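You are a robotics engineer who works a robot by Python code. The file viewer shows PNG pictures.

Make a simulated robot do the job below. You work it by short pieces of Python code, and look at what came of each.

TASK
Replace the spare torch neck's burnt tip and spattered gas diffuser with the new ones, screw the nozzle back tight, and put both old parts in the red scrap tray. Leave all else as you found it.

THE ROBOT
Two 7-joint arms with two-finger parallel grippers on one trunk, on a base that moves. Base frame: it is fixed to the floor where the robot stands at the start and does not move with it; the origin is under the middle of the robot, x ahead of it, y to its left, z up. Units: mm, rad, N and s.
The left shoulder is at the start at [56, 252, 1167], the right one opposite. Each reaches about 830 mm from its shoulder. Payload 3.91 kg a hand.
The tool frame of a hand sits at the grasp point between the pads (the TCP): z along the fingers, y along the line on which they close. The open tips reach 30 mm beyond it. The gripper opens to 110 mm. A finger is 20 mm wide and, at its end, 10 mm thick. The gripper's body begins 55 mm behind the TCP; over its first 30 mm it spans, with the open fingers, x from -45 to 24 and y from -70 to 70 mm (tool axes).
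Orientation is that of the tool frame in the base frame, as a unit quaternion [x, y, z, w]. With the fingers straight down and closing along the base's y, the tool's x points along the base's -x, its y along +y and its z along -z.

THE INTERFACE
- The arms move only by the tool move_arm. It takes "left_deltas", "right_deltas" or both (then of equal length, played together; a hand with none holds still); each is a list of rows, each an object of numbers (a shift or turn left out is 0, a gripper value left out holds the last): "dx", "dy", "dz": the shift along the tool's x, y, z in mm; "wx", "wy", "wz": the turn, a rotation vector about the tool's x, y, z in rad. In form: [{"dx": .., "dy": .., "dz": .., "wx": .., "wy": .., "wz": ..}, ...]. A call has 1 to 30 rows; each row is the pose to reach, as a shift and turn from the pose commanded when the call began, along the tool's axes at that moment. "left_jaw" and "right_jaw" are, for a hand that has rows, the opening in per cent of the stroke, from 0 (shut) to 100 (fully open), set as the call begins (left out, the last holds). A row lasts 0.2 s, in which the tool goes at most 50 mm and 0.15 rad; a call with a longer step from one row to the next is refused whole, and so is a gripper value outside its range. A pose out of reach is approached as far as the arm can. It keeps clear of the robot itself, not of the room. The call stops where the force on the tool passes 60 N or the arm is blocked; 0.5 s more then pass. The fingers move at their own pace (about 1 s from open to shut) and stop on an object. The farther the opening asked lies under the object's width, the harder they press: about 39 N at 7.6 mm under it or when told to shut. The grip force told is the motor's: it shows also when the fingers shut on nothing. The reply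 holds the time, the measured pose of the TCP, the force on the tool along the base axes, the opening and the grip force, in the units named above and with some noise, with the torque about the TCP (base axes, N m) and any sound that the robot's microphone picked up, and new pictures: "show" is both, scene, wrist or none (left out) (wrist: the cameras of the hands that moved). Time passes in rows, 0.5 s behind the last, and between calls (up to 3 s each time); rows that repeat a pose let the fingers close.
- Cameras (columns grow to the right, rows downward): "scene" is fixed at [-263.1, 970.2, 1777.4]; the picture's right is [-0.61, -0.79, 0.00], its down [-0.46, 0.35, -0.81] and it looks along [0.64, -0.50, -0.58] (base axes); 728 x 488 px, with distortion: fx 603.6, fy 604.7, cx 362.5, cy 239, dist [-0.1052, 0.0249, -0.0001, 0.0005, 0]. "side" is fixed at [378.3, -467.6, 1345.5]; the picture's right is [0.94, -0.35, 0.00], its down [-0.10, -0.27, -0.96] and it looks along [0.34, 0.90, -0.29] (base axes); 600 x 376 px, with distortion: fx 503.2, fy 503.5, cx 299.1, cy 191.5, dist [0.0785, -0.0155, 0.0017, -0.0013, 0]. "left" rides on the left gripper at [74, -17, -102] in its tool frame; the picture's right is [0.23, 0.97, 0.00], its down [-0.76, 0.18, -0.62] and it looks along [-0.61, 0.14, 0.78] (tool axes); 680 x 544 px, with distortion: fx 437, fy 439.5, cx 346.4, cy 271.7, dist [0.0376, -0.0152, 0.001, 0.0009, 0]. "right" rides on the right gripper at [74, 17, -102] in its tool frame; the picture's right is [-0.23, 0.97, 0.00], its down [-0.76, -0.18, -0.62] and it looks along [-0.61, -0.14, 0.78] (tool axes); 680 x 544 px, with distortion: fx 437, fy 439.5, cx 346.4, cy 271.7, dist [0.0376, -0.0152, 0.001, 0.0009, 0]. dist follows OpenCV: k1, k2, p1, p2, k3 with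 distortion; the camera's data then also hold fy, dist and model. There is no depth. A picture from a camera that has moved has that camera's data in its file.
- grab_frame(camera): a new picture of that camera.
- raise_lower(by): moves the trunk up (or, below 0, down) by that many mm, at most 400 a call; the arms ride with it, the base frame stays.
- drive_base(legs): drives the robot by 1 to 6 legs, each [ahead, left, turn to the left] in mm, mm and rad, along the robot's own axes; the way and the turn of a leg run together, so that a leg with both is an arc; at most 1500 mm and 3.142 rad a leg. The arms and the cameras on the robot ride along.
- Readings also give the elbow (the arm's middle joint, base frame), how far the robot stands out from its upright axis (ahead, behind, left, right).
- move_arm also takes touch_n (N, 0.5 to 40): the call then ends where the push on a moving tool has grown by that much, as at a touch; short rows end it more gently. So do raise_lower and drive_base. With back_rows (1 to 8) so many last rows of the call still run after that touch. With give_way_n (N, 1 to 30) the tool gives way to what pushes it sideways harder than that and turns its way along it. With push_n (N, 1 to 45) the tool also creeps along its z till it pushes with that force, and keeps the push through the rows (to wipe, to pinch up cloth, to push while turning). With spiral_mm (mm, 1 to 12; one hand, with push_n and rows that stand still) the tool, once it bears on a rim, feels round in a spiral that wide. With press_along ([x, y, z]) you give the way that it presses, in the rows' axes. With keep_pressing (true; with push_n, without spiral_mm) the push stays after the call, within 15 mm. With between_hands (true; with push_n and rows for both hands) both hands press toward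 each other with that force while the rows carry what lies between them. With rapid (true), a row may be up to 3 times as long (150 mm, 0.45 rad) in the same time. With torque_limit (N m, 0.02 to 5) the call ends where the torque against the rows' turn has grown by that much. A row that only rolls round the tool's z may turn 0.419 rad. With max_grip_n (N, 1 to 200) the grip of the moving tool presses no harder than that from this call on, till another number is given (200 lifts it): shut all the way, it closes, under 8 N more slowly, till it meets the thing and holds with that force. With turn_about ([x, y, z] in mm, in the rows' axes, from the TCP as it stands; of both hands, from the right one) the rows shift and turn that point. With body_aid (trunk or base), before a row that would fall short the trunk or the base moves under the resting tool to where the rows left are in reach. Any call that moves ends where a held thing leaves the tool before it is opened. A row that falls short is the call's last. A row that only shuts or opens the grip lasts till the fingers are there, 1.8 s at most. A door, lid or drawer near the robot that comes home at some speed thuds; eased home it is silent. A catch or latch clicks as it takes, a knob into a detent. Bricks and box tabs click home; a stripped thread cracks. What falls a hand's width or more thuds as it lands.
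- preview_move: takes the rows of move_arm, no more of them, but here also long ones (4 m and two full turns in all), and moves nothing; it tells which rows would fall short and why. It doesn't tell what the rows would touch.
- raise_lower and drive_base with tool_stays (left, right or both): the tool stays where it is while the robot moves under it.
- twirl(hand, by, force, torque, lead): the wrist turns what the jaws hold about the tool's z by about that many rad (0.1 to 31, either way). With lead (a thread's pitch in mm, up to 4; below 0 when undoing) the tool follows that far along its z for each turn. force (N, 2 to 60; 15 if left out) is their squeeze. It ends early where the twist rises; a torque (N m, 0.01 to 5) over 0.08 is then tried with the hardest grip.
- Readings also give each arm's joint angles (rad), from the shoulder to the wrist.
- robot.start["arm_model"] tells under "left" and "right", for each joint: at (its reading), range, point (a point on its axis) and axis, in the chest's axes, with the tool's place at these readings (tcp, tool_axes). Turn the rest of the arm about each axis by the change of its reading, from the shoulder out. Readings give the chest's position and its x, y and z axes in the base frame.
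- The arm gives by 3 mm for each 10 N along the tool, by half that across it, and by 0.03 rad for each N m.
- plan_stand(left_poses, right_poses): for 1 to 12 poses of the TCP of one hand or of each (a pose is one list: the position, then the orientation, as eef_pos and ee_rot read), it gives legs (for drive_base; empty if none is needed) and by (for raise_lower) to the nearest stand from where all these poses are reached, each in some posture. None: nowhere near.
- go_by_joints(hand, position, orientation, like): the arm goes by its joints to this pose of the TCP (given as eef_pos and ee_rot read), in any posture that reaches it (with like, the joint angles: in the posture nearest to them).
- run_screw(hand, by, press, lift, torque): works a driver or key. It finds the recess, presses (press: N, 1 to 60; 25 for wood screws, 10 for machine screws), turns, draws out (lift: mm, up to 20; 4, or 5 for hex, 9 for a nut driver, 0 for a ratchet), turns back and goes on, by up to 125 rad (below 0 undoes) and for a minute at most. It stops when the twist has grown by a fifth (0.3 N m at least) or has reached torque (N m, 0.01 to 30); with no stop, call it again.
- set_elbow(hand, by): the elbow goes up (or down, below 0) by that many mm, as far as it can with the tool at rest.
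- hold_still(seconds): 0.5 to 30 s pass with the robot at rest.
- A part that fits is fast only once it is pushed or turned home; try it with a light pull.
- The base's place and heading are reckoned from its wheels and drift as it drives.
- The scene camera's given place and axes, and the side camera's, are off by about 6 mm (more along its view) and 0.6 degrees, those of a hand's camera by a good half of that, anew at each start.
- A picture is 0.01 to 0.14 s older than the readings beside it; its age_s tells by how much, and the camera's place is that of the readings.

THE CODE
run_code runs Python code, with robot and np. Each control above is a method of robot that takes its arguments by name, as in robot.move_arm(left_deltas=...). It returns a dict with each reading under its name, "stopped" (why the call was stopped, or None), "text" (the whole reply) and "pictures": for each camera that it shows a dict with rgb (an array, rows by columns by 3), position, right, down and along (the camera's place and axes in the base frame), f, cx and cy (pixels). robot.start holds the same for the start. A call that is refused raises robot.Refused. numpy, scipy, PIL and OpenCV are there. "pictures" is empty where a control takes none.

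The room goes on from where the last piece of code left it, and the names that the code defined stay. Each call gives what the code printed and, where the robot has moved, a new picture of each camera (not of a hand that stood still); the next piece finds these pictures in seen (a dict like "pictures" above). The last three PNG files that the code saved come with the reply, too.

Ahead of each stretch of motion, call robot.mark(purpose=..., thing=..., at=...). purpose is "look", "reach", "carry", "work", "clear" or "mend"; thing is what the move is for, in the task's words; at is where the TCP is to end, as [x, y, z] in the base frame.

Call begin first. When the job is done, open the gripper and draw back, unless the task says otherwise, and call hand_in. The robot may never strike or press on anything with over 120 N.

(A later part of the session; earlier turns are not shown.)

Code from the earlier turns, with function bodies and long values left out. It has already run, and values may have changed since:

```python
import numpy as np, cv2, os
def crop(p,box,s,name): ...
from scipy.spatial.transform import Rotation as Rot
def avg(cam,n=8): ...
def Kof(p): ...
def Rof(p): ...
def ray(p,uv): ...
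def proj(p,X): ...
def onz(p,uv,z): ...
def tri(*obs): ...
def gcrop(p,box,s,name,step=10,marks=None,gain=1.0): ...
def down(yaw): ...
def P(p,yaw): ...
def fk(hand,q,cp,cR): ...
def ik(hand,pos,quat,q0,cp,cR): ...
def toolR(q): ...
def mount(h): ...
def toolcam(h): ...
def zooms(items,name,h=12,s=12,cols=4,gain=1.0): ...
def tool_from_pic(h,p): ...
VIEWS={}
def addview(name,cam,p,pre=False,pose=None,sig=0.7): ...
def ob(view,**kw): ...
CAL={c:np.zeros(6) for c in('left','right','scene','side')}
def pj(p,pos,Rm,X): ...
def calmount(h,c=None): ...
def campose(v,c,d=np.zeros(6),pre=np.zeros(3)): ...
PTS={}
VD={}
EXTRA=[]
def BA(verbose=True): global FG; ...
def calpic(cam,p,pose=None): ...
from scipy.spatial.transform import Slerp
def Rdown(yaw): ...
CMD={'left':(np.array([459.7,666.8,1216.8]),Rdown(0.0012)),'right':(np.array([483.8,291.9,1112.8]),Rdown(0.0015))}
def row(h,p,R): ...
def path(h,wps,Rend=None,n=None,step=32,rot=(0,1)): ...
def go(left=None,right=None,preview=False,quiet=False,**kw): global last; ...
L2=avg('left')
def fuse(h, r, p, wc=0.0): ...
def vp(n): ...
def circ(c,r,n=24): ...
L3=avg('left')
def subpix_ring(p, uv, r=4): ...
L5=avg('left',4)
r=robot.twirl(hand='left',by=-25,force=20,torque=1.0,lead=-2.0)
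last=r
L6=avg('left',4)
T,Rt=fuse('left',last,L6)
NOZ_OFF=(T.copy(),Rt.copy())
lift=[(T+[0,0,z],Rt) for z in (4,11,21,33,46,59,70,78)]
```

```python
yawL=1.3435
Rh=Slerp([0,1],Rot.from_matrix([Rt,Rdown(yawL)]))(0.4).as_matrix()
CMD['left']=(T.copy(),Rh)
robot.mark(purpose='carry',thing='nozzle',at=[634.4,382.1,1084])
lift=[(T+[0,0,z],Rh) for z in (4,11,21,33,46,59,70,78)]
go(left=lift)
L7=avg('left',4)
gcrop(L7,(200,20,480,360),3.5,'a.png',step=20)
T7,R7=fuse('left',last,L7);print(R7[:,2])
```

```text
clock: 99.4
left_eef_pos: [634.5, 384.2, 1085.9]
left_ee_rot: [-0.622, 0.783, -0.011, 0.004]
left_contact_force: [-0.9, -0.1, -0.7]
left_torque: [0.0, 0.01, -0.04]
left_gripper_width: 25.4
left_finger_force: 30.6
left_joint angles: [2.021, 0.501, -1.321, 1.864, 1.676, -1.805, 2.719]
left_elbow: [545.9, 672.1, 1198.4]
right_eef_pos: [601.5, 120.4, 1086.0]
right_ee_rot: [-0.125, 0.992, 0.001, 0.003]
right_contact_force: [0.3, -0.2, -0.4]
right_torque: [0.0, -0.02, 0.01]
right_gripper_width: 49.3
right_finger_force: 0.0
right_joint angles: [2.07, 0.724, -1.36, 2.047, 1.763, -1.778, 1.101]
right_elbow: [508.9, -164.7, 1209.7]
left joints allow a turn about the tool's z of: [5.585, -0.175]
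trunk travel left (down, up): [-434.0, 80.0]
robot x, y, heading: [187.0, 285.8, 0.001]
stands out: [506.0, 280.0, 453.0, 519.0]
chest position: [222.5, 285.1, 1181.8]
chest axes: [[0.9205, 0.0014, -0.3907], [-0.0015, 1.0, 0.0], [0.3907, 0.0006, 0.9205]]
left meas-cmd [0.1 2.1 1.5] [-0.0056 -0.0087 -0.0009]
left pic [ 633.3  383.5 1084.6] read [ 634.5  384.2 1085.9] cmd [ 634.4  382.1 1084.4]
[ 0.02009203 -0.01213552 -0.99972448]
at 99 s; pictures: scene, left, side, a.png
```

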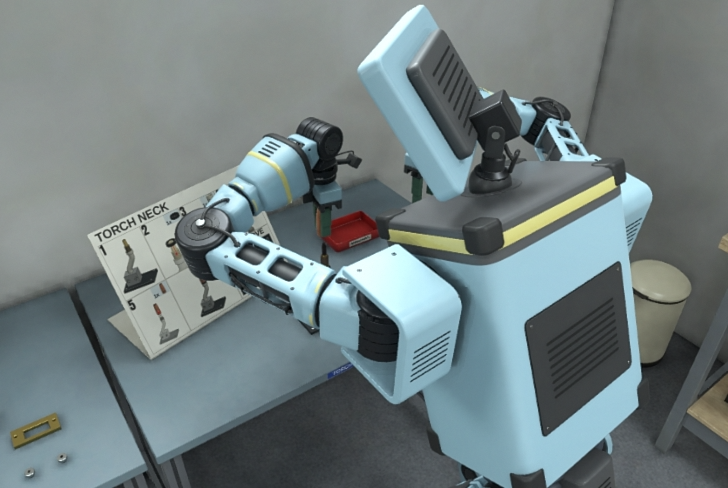

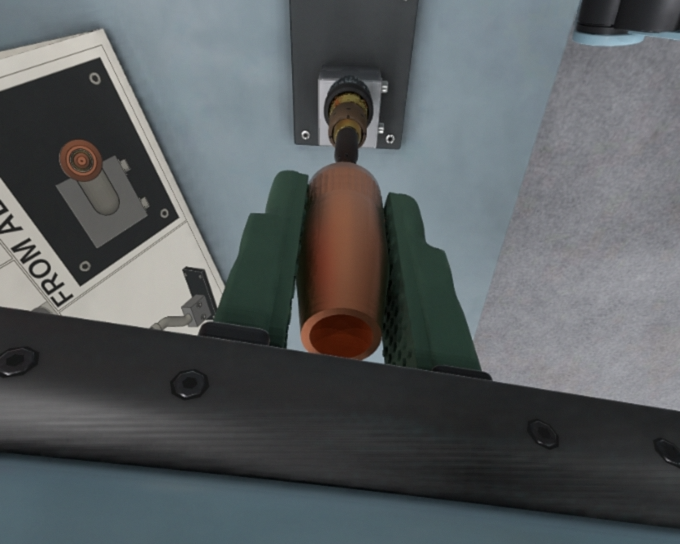

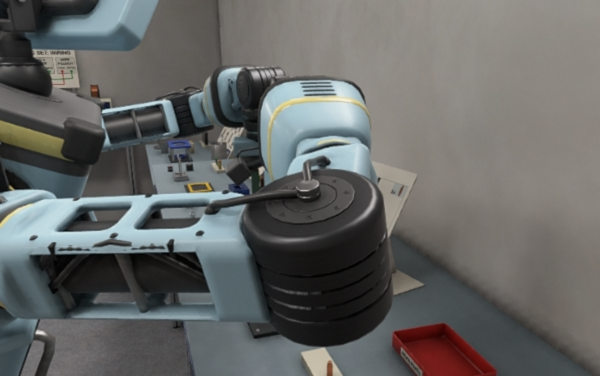

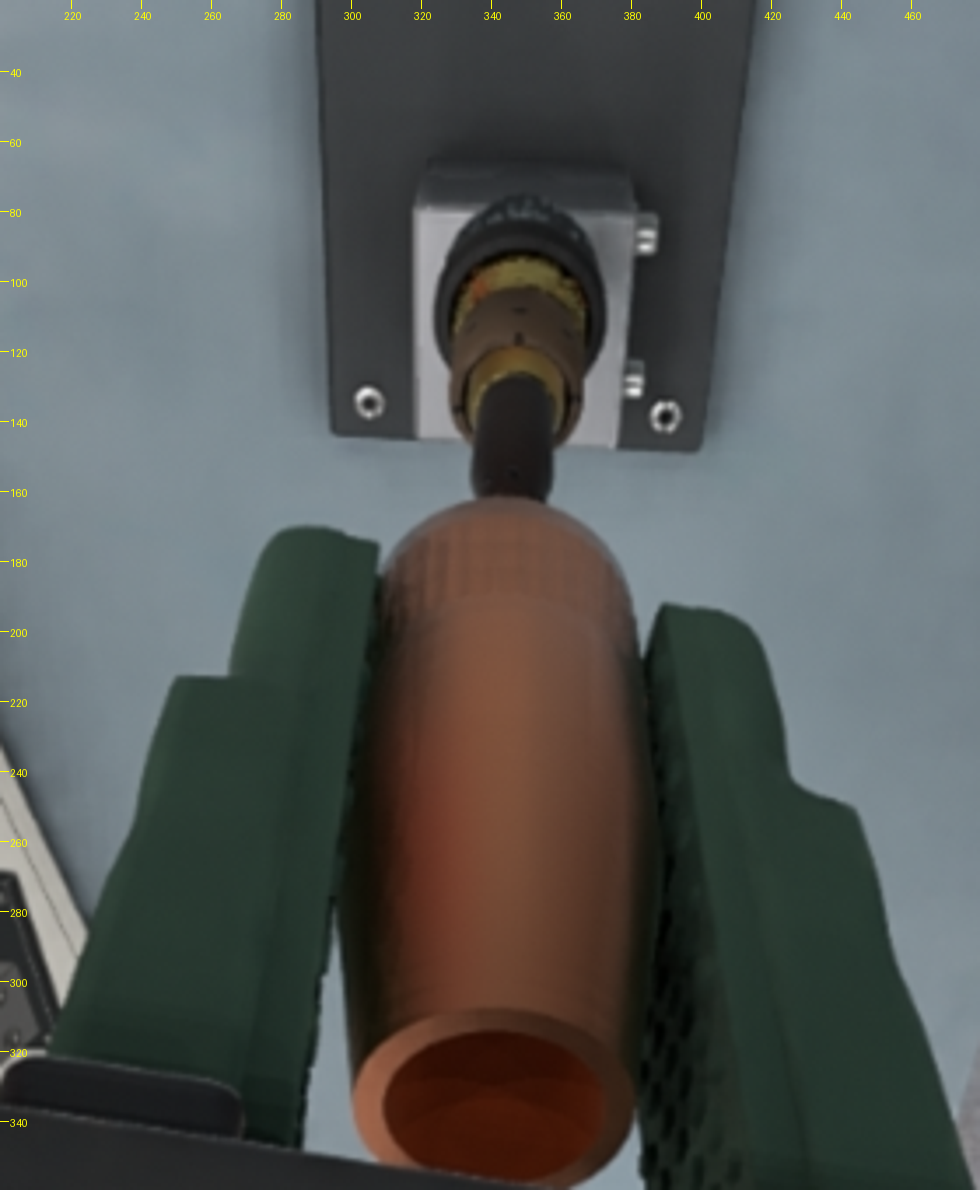

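```python
T6,R6=NOZ_OFF
addview('L6','left',L6,pose=(T6,R6),sig=0.5);addview('L7','left',L7,pose=(T7,R7),sig=0.5)
ob('L6',sNL=subpix_ring(L6,(396.5,182),4),sFR=(288.3,5.5,1),sNR=subpix_ring(L6,(417.5,12),4.5))
ob('L7',sNL=subpix_ring(L7,(389.5,138.3),3),sFL=subpix_ring(L7,(305,134.6),3))
BA()
CMD['left']=(T7.copy(),R7.copy())
pl=path('left',[(625,480,1088),(590,640,1070)],Rdown(yawL),n=9)
pl+= [pl[-1]]*4
pr=[CMD['right']]*3+path('right',[(615,260,1092),(634.3,382,1078)],Rdown(0.3),n=10)
go(left=pl,right=pr,preview=True)
```

```text
chi2 40.5 dof 110 fg [ 9.67 55.46 29.94] pre [2.345 2.938 0.   ]
left [-0.68  1.46  2.43] [0.07 0.39 0.04] +- [0.5 0.3 0.8]
right [-2.11 -3.19 -0.64] [-0.4   0.14  0.23] +- [0.5 0.4 0.8]
scene [ 0.04 -2.37  1.65] [-0.48 -0.29  0.09] +- [3.6 3.7 3.8]
side [-0.3   1.39  0.67] [ 0.47 -0.07  0.04] +- [3.4 3.1 3.8]
cardBL [734.7 778.4 824.4] [1.4 1.  1.8]
cardBR [816.3 366.2 824.4] [1.1 0.6 1.8]
cardTR [ 961.5  394.6 1084.6] [2.4 1.7 2.1]
noz [ 633.7  382.2 1023.5] [0.6 0.3 1.1]
sFL [671.8 440.3 830.7] [0.5 0.5 1.2]
sFR [667.7 340.5 830.7] [0.4 0.4 1.2]
sNL [601.8 443.2 830.6] [0.4 0.4 1.2]
sNR [598.  343.2 830.7] [0.4 0.4 1.2]
stFL [691.1 244.6 833. ] [0.5 0.5 1.2]
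stFR [682.4  34.8 833. ] [0.8 0.9 1.3]
stNL [646.9 246.4 833. ] [0.4 0.4 1.2]
stNR [638.2  36.7 833. ] [0.7 0.8 1.3]
tip [665.5 165.6 862.9] [0.5 0.5 1.2]
trFL [918.9 216.7 848.8] [2.6 2.3 2.7]
trNL [813.1 220.4 850.4] [2.2 2.3 2.5]
[]
every row is in reach
at 99 s; pictures: scene, side
```

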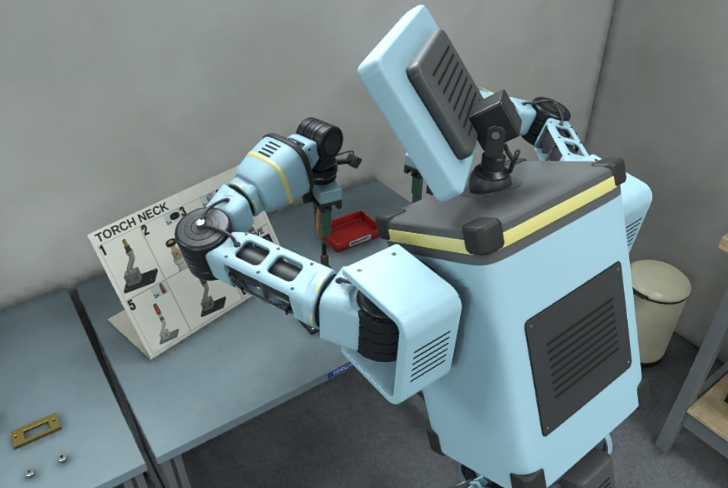

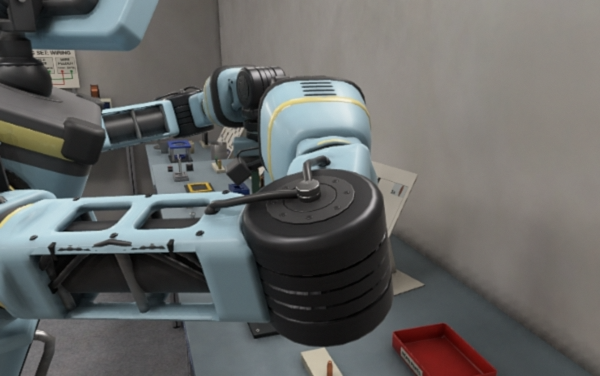

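```python
pl=path('left',[(625,480,1088),(585,675,1075)],Rdown(yawL),n=9)
pl+= [pl[-1]]*4
CMD['right']=(CMD['right'][0]+[0.7,0.3,0.3],CMD['right'][1])
pr=[CMD['right']]*3+path('right',[(615,260,1092),(634.0,382,1070)],Rdown(0.3),n=10)
robot.mark(purpose='reach',thing='burnt tip',at=[634,382,1070])
go(left=pl,right=pr,right_jaw=30)
R3=avg('right');T3,Rr3=fuse('right',last,R3)
gcrop(R3,(240,0,480,260),4.5,'a.png',step=20,gain=1.3)
```

```text
clock: 102.4
left_eef_pos: [585.6, 673.0, 1076.1]
left_ee_rot: [-0.621, 0.784, 0.001, 0.001]
left_contact_force: [0.4, -0.2, -1.0]
left_torque: [-0.03, 0.0, -0.01]
left_gripper_width: 25.4
left_finger_force: 30.8
left_joint angles: [2.086, 1.33, -1.396, 2.053, 1.728, -1.81, 2.082]
left_elbow: [349.3, 850.0, 1192.5]
right_eef_pos: [633.9, 381.4, 1070.5]
right_ee_rot: [-0.149, 0.989, 0.0, 0.001]
right_contact_force: [0.3, -0.4, 0.5]
right_torque: [-0.02, -0.01, 0.03]
right_gripper_width: 32.7
right_finger_force: 0.1
right_joint angles: [2.091, -0.061, -1.442, 1.379, 1.658, -1.71, 1.157]
right_elbow: [571.7, 83.3, 1213.8]
left joints allow a turn about the tool's z of: [5.061, -0.873]
right joints allow a turn about the tool's z of: [1.92, -4.014]
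trunk travel left (down, up): [-434.0, 80.0]
robot x, y, heading: [187.0, 285.8, 0.001]
stands out: [496.0, 280.0, 638.0, 310.0]
chest position: [222.7, 285.1, 1179.9]
chest axes: [[0.9195, 0.0014, -0.3931], [-0.0015, 1.0, 0.0], [0.3931, 0.0006, 0.9195]]
left meas-cmd [ 0.6 -2.   1.1] [ 0.0028 -0.0003 -0.0037]
right meas-cmd [-0.1 -0.6  0.5] [ 0.0003 -0.002  -0.0009]
right pic [ 636.5  382.4 1069.1] read [ 633.9  381.4 1070.5] cmd [ 634.  382. 1070.]
at 102 s; pictures: scene, right, left, side, a.png
```

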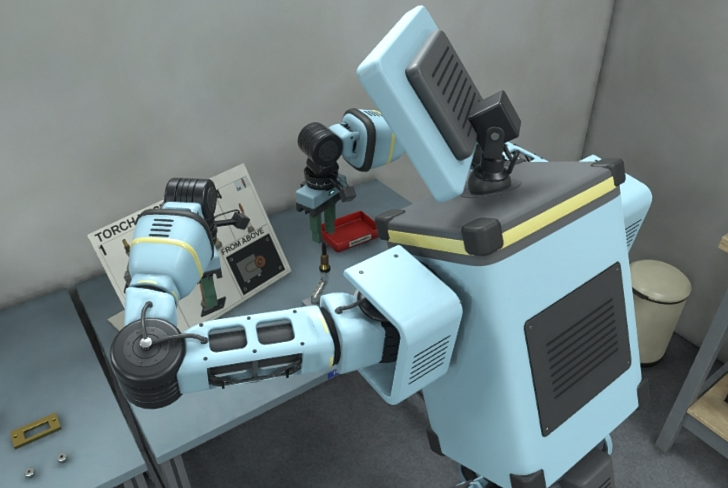

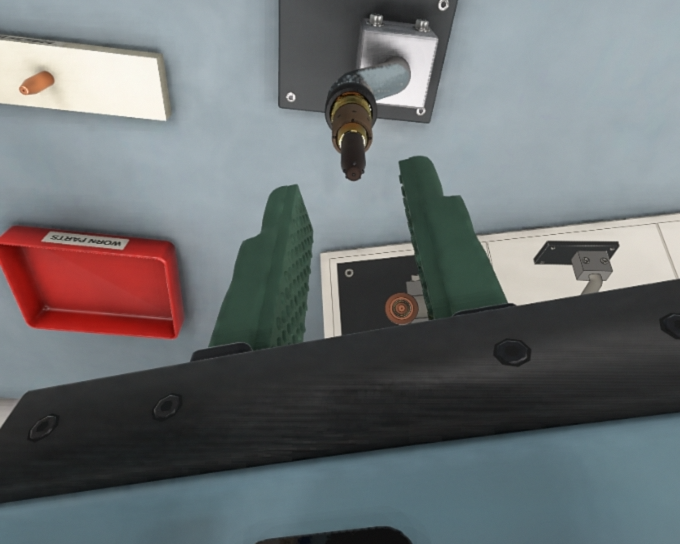

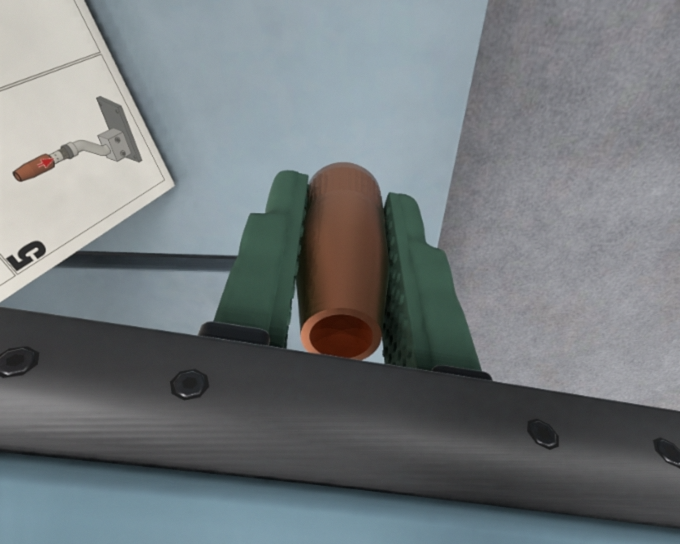

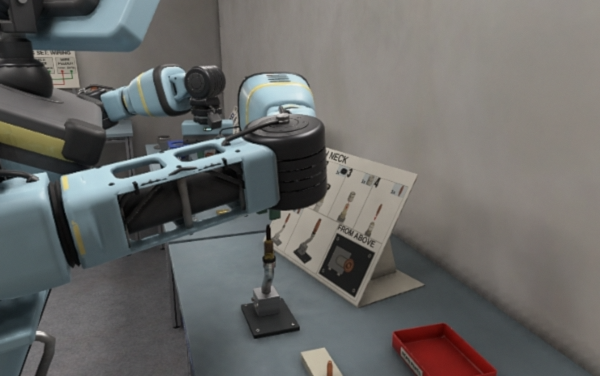

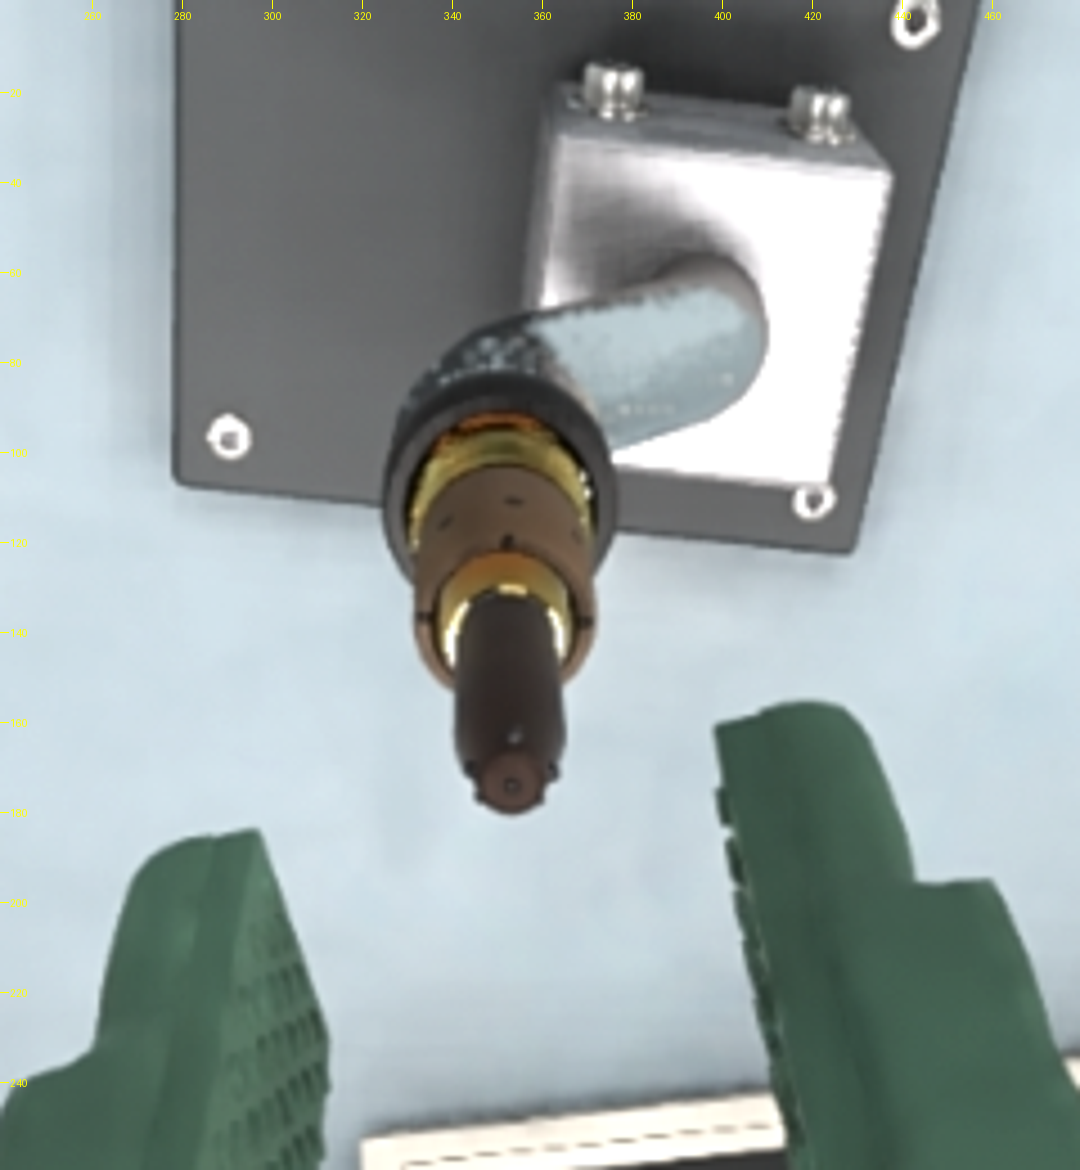

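```python
T3,Rr3=fuse('right',last,R3,1)
addview('R3','right',R3,pose=(T3,Rr3),sig=0.6)
it=[(R3,subpix_ring(R3,(290.5,96.7),3.3),'sFR'),(R3,subpix_ring(R3,(420,110.7),3.3),'sFL'),(R3,(442.7,4),'sNL'),(R3,(158,57),'stNL'),(R3,(166,120.5),'stFL'),(R3,(23,90),'tip'),(R3,(320,252.5),'cardBR'),(R3,(353.2,173.8),'otip'),(L2,(346.3,162.5),'otip'),(L3,(337.8,332.3),'otip')]
zooms(it,'a.png')
gcrop(R3,(315,75,390,190),10,'b.png',step=10,gain=1.5)
sd3=avg('side');sc3=avg('scene')
gcrop(sd3,(245,210,295,290),12,'c.png',step=10,gain=1.5)
```

```text
right pic [ 636.5  382.4 1069.1] read [ 633.9  381.4 1070.5] cmd [ 634.  382. 1070.]
at 102 s; pictures: a.png, b.png, c.png
```

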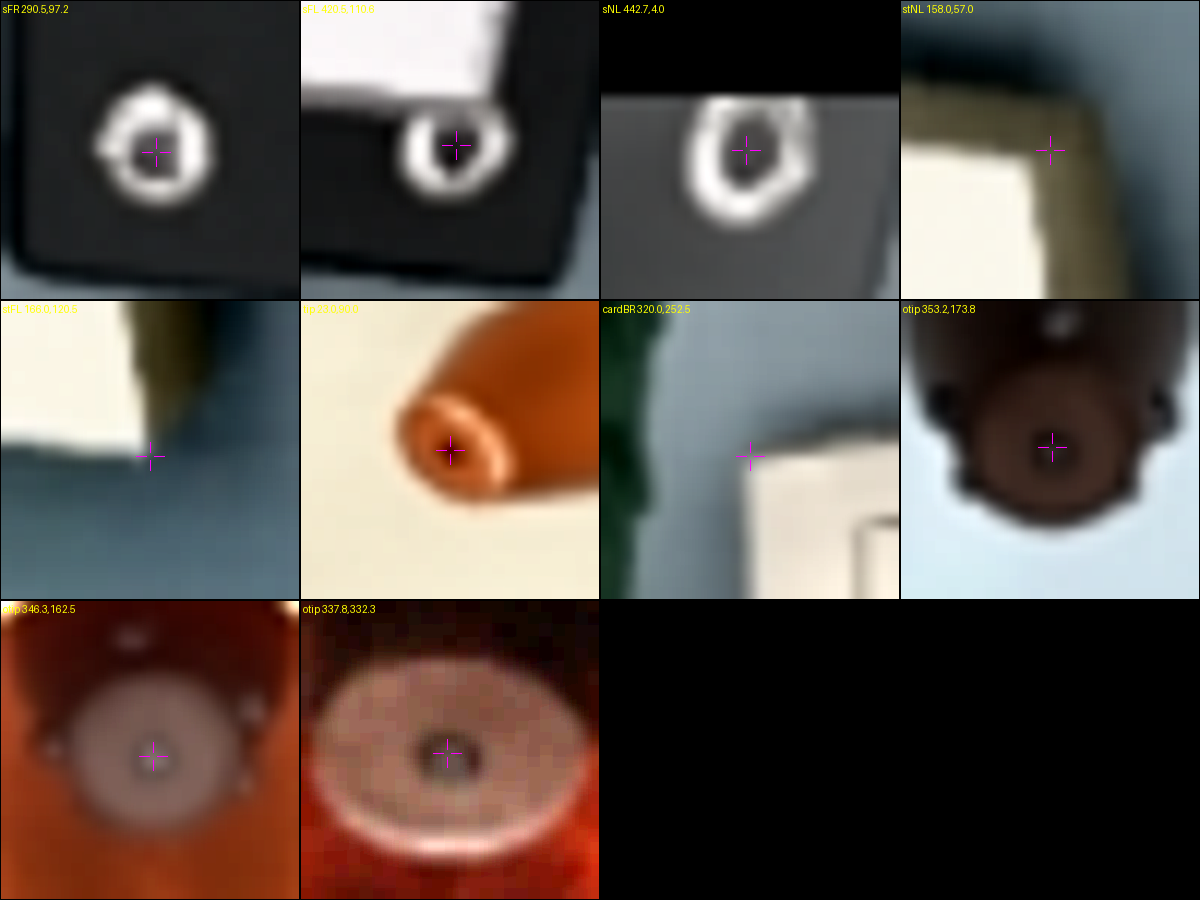

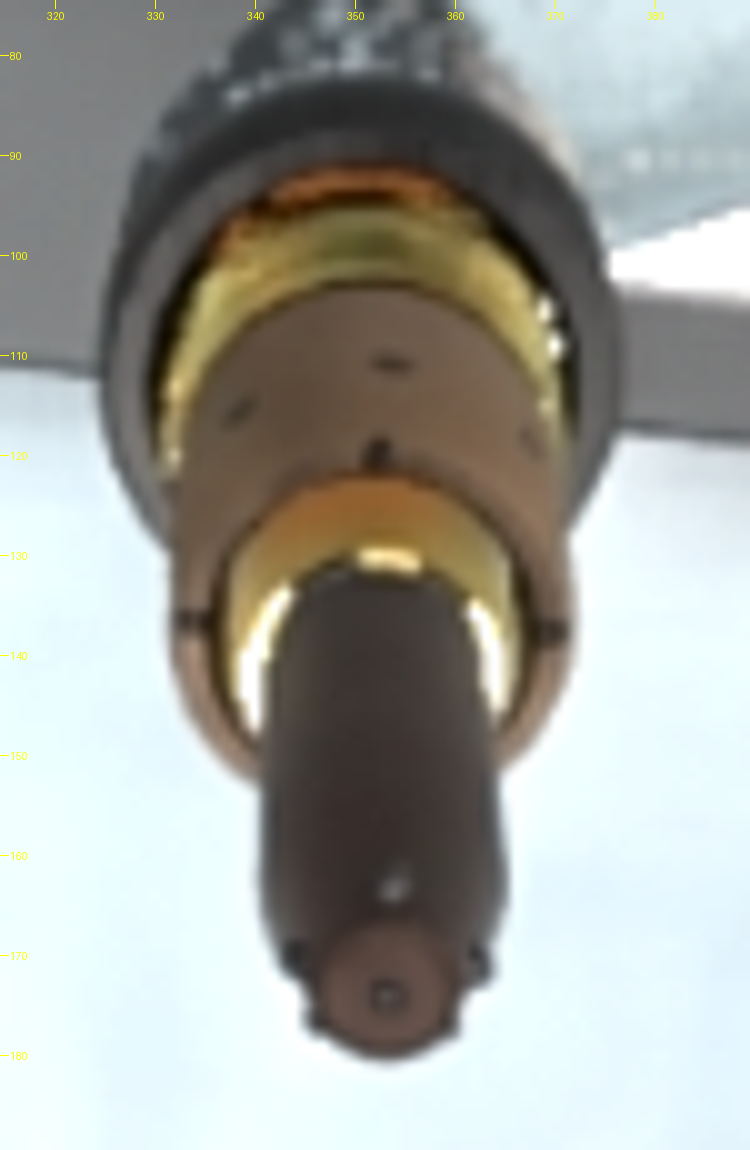

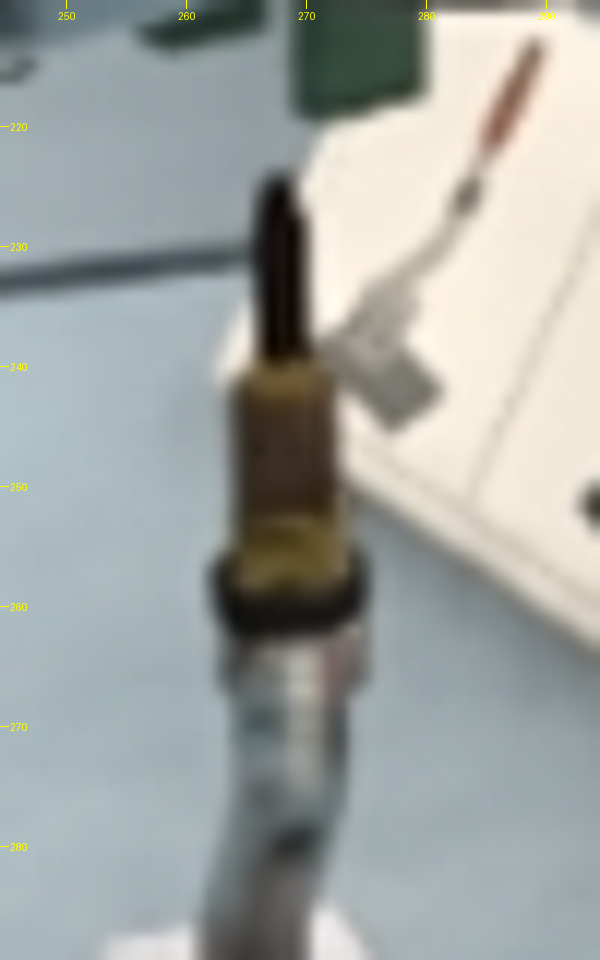

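```python
ob('R3',sFR=(290.5,97.2),sFL=(420.2,110.8),sNL=(442.6,4.1),stNL=(156.2,57.7),stFL=(165.6,120.7),tip=(23.1,89.9),cardBR=(319.8,252.6),otip=(353.2,174.1,.4))
ob('L2',otip=(346.3,162.6,.4));ob('L3',otip=(338,332.6,.4));ob('sd',otip=(267.7,224.2,.7))
EXTRA.append(lambda X:(X['otip']-X['noz'])[:2]/0.15)
BA()
ax=PTS['otip'].copy()
def at(z): return np.array([ax[0],ax[1],z])
zt=ax[2]
m=np.vstack([circ(at(zt),2.7,12),circ(at(zt-29),4.5,16),circ(at(zt-33),8.5),circ(at(zt-53),8.5),circ(at(zt-66),12.8)])
gcrop(R3,(315,75,390,190),10,'b.png',step=10,gain=1.5,marks=proj(vp('R3'),m))
gcrop(sd3,(245,210,295,290),12,'c.png',step=10,gain=1.5,marks=proj(vp('sd'),m))
def toolpose(n):
    v=VIEWS[n];d=VD[n];return v['pose'][0]+d[:3],Rot.from_rotvec(d[3:]).as_matrix()@v['pose'][1]
Tt,Rtt=toolpose('R3');print('tool',Tt,Rtt[:,2],'otip in tool',Rtt.T@(ax-Tt))
q3=vp('R3');print('tray',[onz(q3,uv,849).round() for uv in [(170,249),(178,338),(31,328),(0,243)]])
```

```text
chi2 44.6 dof 131 fg [ 9.67 55.48 29.96] pre [2.488 2.898 0.   ]
left [-0.74  1.44  2.4 ] [0.08 0.41 0.02] +- [0.4 0.3 0.8]
right [-2.07 -3.05 -0.67] [-0.36  0.13  0.25] +- [0.4 0.3 0.8]
scene [ 0.   -2.27  2.03] [-0.49 -0.26  0.11] +- [3.6 3.6 3.7]
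side [-0.15  0.93  1.15] [ 0.47 -0.02  0.03] +- [3.3 3.  3.7]
cardBL [734.8 778.5 824. ] [1.4 1.  1.7]
cardBR [816.3 366.4 823.9] [1.  0.5 1.7]
cardTR [ 962.   394.6 1084.3] [2.3 1.6 2. ]
noz [ 634.   382.2 1023.2] [0.5 0.3 1. ]
otip [ 634.   382.2 1022.5] [0.5 0.3 1. ]
sFL [671.8 440.3 830.5] [0.4 0.4 1.1]
sFR [667.8 340.5 830.5] [0.4 0.4 1.1]
sNL [601.8 443.1 830.5] [0.4 0.4 1.1]
sNR [598.  343.2 830.5] [0.3 0.3 1.1]
stFL [691.2 244.5 832.9] [0.5 0.4 1.1]
stFR [682.5  34.6 832.8] [0.7 0.8 1.2]
stNL [646.9 246.4 832.8] [0.4 0.4 1.1]
stNR [638.3  36.6 832.8] [0.7 0.8 1.2]
tip [665.6 165.5 862.8] [0.5 0.5 1.1]
trFL [919.2 216.6 848.4] [2.5 2.3 2.6]
trNL [813.3 220.4 850.1] [2.2 2.3 2.4]
[]
tool [ 634.3165422   381.77048611 1069.89536341] [ 2.46818467e-03  2.73131189e-04 -9.99996917e-01] otip in tool [ 0.27629815  0.48773261 47.36342395]
tray [array([802., 232., 849.]), array([919., 220., 849.]), array([911.,  73., 849.]), array([804.,  86., 849.])]
at 102 s; pictures: b.png, c.png
```

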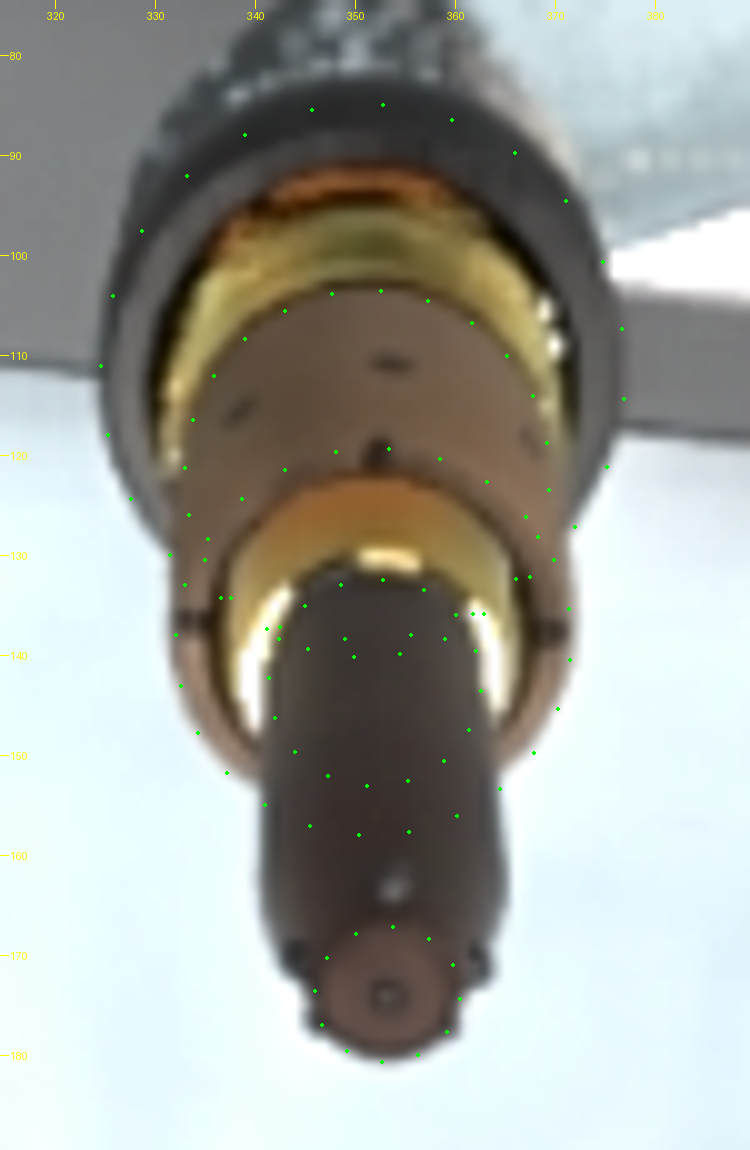

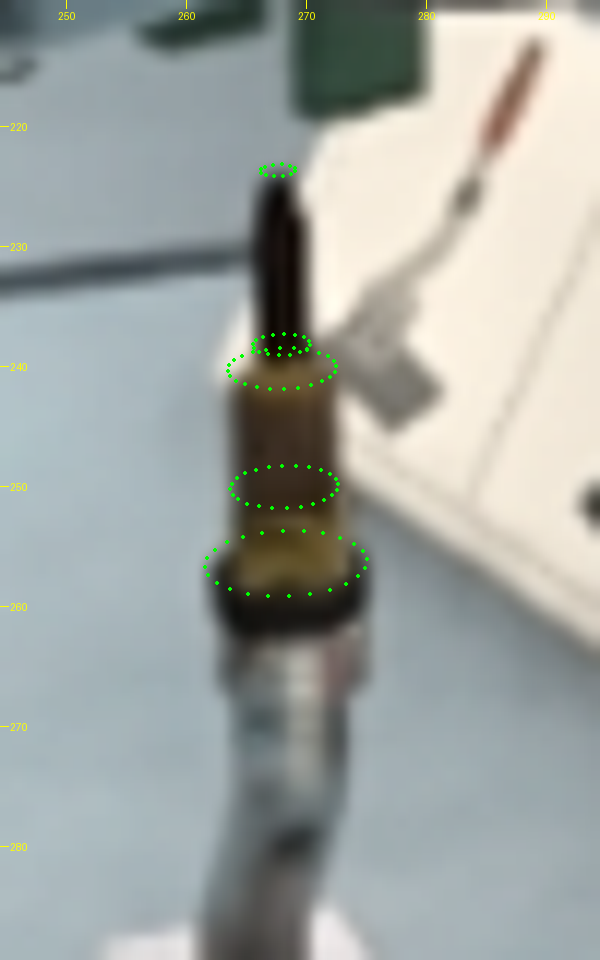

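```python
robot.mark(purpose='reach',thing='burnt tip',at=[633.8,382.4,1026.5])
pr=path('right',[(633.8,382.4,1026.5)],n=4)
go(right=pr,right_jaw=18)
R4=avg('right');T4,Rr4=fuse('right',last,R4,1)
q=calpic('right',R4,(T4,Rr4))
gcrop(R4,(290,110,420,290),6,'b.png',step=10,gain=1.5,marks=proj(q,m))
```

```text
clock: 103.6
left_eef_pos: [585.6, 673.0, 1076.0]
left_ee_rot: [-0.621, 0.784, 0.001, 0.001]
left_contact_force: [0.3, -0.6, -1.0]
left_torque: [-0.01, 0.01, 0.0]
left_gripper_width: 25.4
left_finger_force: 30.7
left_joint angles: [2.073, 1.33, -1.405, 2.053, 1.721, -1.798, 2.08]
left_elbow: [345.9, 855.3, 1191.7]
right_eef_pos: [634.5, 383.6, 1025.5]
right_ee_rot: [-0.149, 0.989, -0.001, 0.001]
right_contact_force: [-0.2, 0.4, -0.1]
right_torque: [0.01, -0.03, 0.01]
right_gripper_width: 19.8
right_finger_force: 0.1
right_joint angles: [2.011, -0.054, -1.503, 1.403, 1.599, -1.642, 1.164]
right_elbow: [568.5, 82.0, 1195.2]
right joints allow a turn about the tool's z of: [1.745, -4.014]
trunk travel left (down, up): [-434.0, 80.0]
robot x, y, heading: [187.0, 285.8, 0.001]
stands out: [495.0, 280.0, 638.0, 310.0]
chest position: [221.5, 284.3, 1184.5]
chest axes: [[0.9228, 0.0014, -0.3852], [-0.0015, 1.0, 0.0], [0.3852, 0.0006, 0.9228]]
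right meas-cmd [ 0.7  1.2 -1. ] [-0.0017 -0.0023 -0.0009]
right pic [ 634.2  382.6 1026.4] read [ 634.5  383.6 1025.5] cmd [ 633.8  382.4 1026.5]
at 104 s; pictures: scene, right, side, b.png
```

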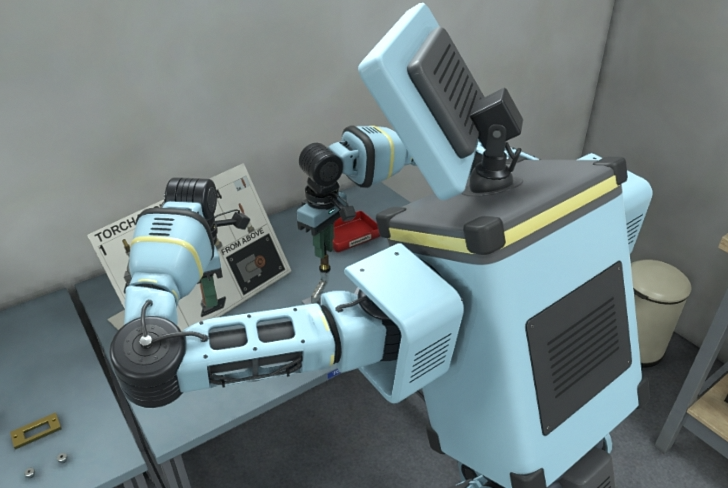

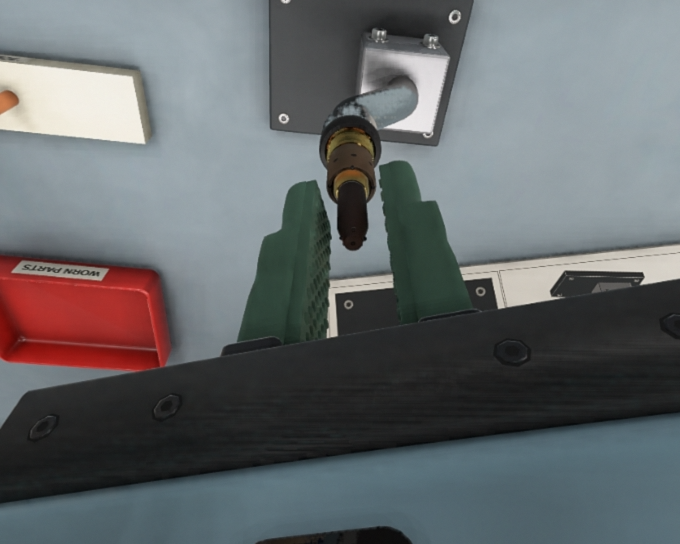

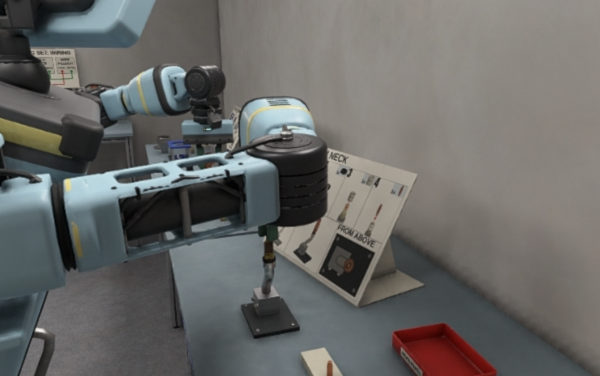

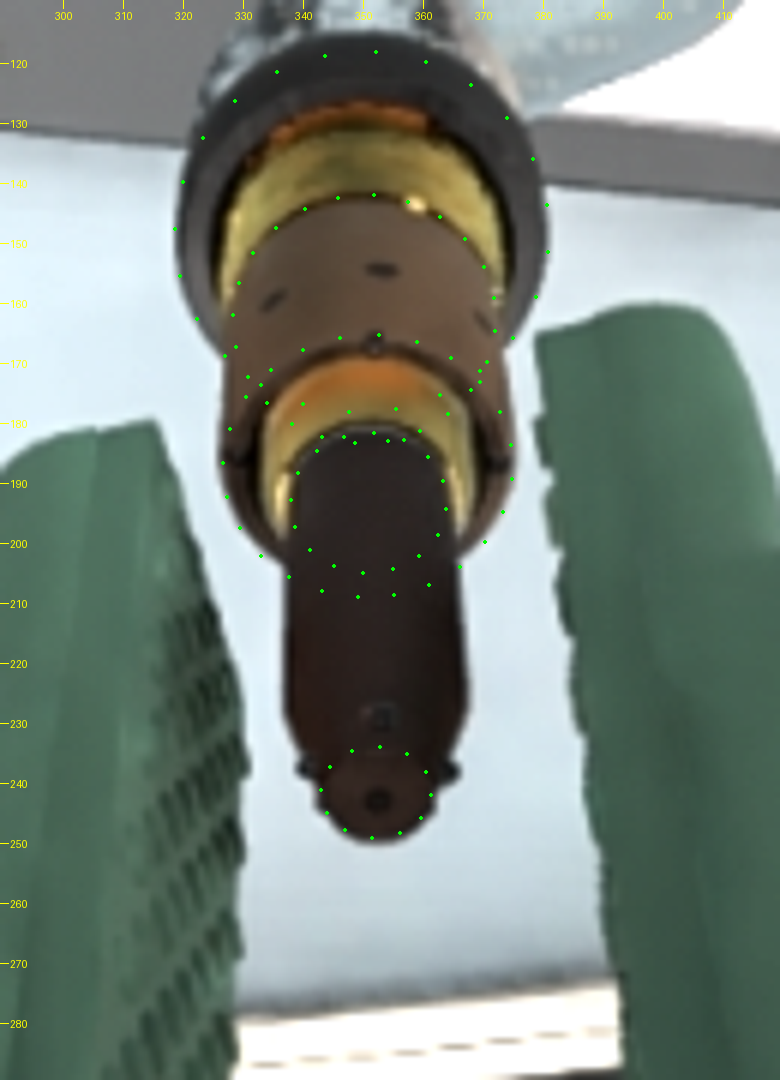

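```python
addview('R4','right',R4,pose=(T4,Rr4),sig=0.6)
ob('R4',sFR=subpix_ring(R4,(283.5,118.5),3.6),sNL=subpix_ring(R4,(454,16.5),4.3),otip=(352.4,242.8,.4))
BA(False)
Tt,Rtt=toolpose('R4');print('tool',Tt,Rtt[:,2],'otip',PTS['otip'],'in tool',Rtt.T@(PTS['otip']-Tt))
print(CAL['right'],FG)
```

```text
tool [ 633.73406018  382.78720003 1026.17421182] [ 0.00298455 -0.00114765 -0.99999489] otip [ 634.06522362  382.18433216 1022.52181127] in tool [-0.13007947 -0.66637672  3.65406213]
[-2.04574717e+00 -3.03834832e+00 -7.49152773e-01 -6.27870222e-03
  2.52836137e-03  4.47920268e-03] [ 9.67872184 55.50459533 29.97155202]
at 104 s; pictures: none, as the robot has not moved
```

```python
robot.mark(purpose='reach',thing='burnt tip',at=[634.1,381.8,1026.5])
pr=path('right',[(634.1,381.85,1026.5)],n=3)
go(right=pr+[pr[-1]]*2,right_jaw=0,max_grip_n=25,quiet=True)
print({k:last[k] for k in last if k.startswith('right_') and 'joint' not in k})
R5=avg('right',4)
robot.mark(purpose='work',thing='burnt tip',at=[634.1,381.8,1032])
r=robot.twirl(hand='right',by=-31,force=20,torque=0.6,lead=-1.0);print(r['text']);last=r
R6=avg('right',4)
gcrop(R5,(290,110,420,290),5,'a.png',step=10,gain=1.5)
gcrop(R6,(290,110,420,290),5,'b.png',step=10,gain=1.5)
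```

```text
right meas-cmd [ 1.5 -0.2 -0.6] [-0.0017 -0.0023 -0.0009]
{'right_eef_pos': [635.6, 381.7, 1025.9], 'right_ee_rot': [-0.149, 0.989, -0.001, 0.001], 'right_contact_force': [-0.9, 0.6, 0.0], 'right_mean force': [-0.42, -0.27, 0.21], 'right_torque': [0.01, 0.03, -0.02], 'right_gripper_width': 8.1, 'right_finger_force': 23.1, 'right_elbow': [568.5, 82.0, 1195.2]}
clock: 113.3
left_eef_pos: [585.6, 673.0, 1076.0]
left_ee_rot: [-0.621, 0.784, 0.001, 0.001]
left_contact_force: [-0.2, 0.3, -0.6]
left_torque: [-0.01, 0.0, -0.03]
left_gripper_width: 25.4
left_finger_force: 31.1
left_joint angles: [2.073, 1.33, -1.405, 2.053, 1.721, -1.798, 2.08]
left_elbow: [345.9, 855.3, 1191.7]
right_eef_pos: [633.9, 381.4, 1031.3]
right_ee_rot: [0.915, 0.403, -0.001, -0.001]
right_contact_force: [-0.1, 0.4, 0.2]
right_torque: [-0.01, 0.01, -0.01]
right_gripper_width: 8.9
right_finger_force: 23.9
right_joint angles: [1.953, -0.063, -1.415, 1.396, 1.532, -1.721, -2.513]
right_elbow: [570.4, 84.3, 1178.3]
trunk travel left (down, up): [-436.0, 78.0]
robot x, y, heading: [187.0, 285.8, 0.001]
stands out: [536.0, 280.0, 638.0, 310.0]
chest position: [221.5, 284.2, 1184.5]
chest axes: [[0.9229, 0.0014, -0.3851], [-0.0015, 1.0, 0.0], [0.3851, 0.0006, 0.9229]]
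fingers rolled: -3.665
strokes: 2
stopped: it has come off its thread and is still held
at 113 s; pictures: scene, right, side, a.png, b.png
```

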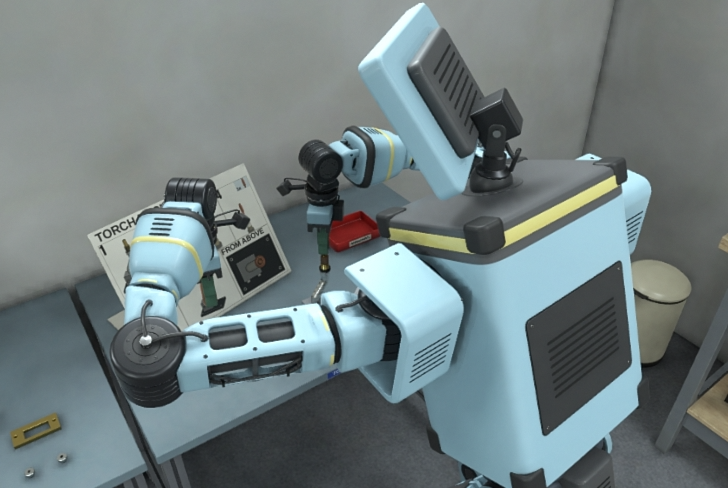

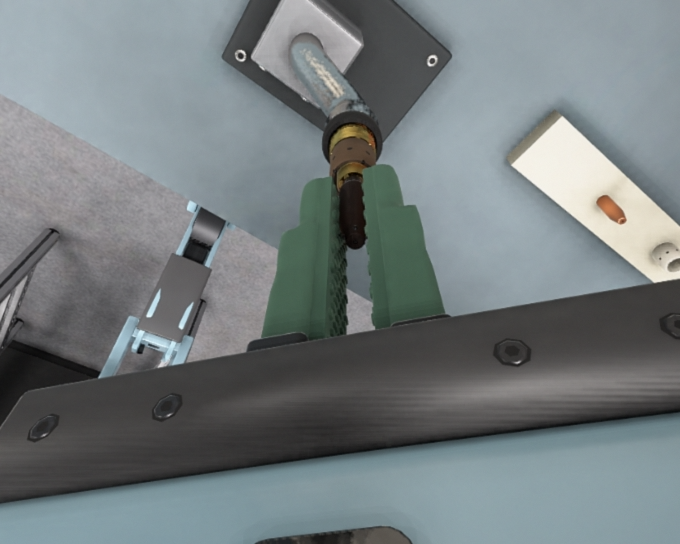

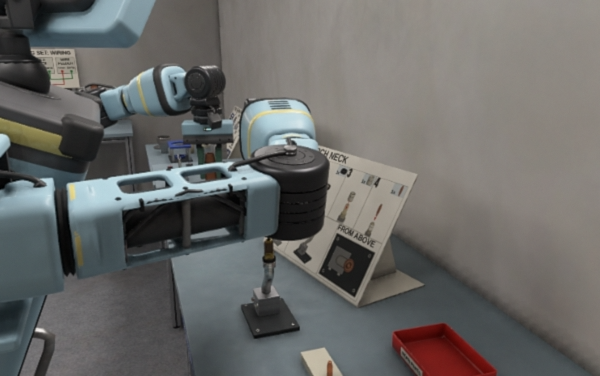

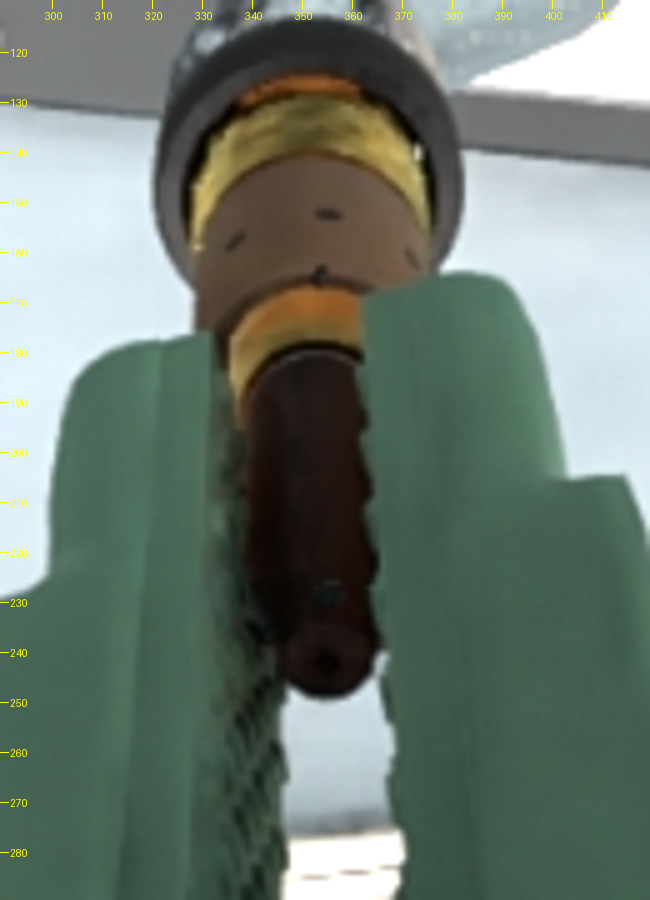

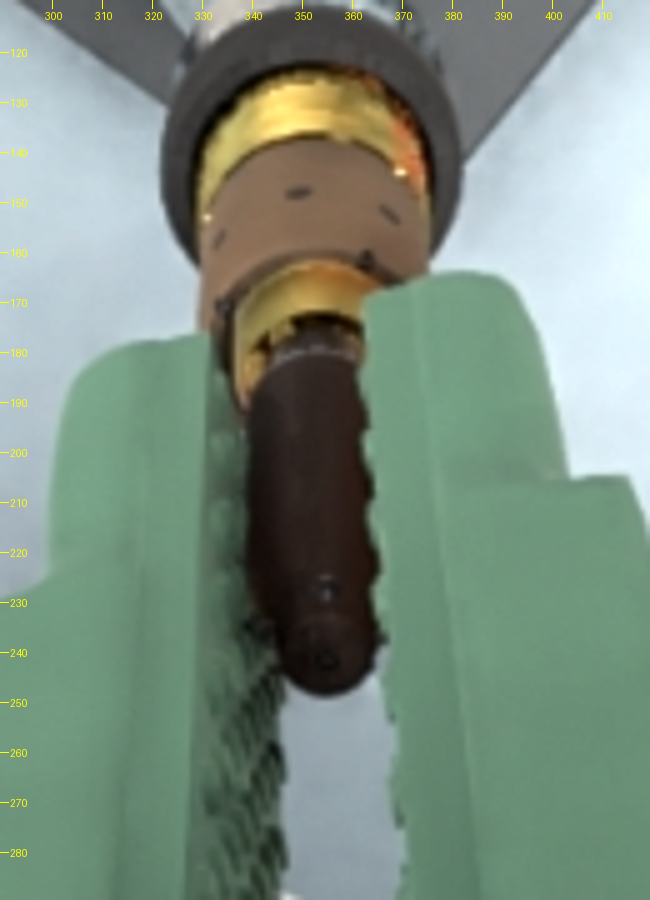

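```python
T6r,R6r=fuse('right',last,R6)
def yawof(R): return np.arctan2(-R[1,0],-R[0,0])
print(yawof(R6r),R6r[:,2])
addview('R6','right',R6,pose=(T6r,R6r),sig=0.7)
it=[(R6,subpix_ring(R6,(240,55.5),4),'sNL'),(R6,subpix_ring(R6,(432,60),4),'sFR'),(R6,(622,220),'tip'),(R6,(561,115),'stFL'),(R6,(510,165),'stNL'),(R6,(675,265),'dif')]
zooms(it,'a.png')
CMD['right']=(T6r.copy(),R6r.copy())
lift=[(T6r+[0,0,z],R6r) for z in (3,9,18,28)]
sv=CMD['right'];CMD['right']=lift[-1]
pr=path('right',[(680,330,1060),(790,200,975),(838,160,905),(840,158,870)],Rdown(2.2),n=16,rot=(0,0.95))
CMD['right']=sv
pr=lift+pr
go(right=pr,preview=True)
```

```text
right pic [ 635.   382.8 1031.8] read [ 633.9  381.4 1031.3] cmd [ 634.1  381.8 1026.5]
-2.3130282034985976 [-0.00106909  0.00128754 -0.9999986 ]
every row is in reach
at 113 s; pictures: scene, side, a.png
```

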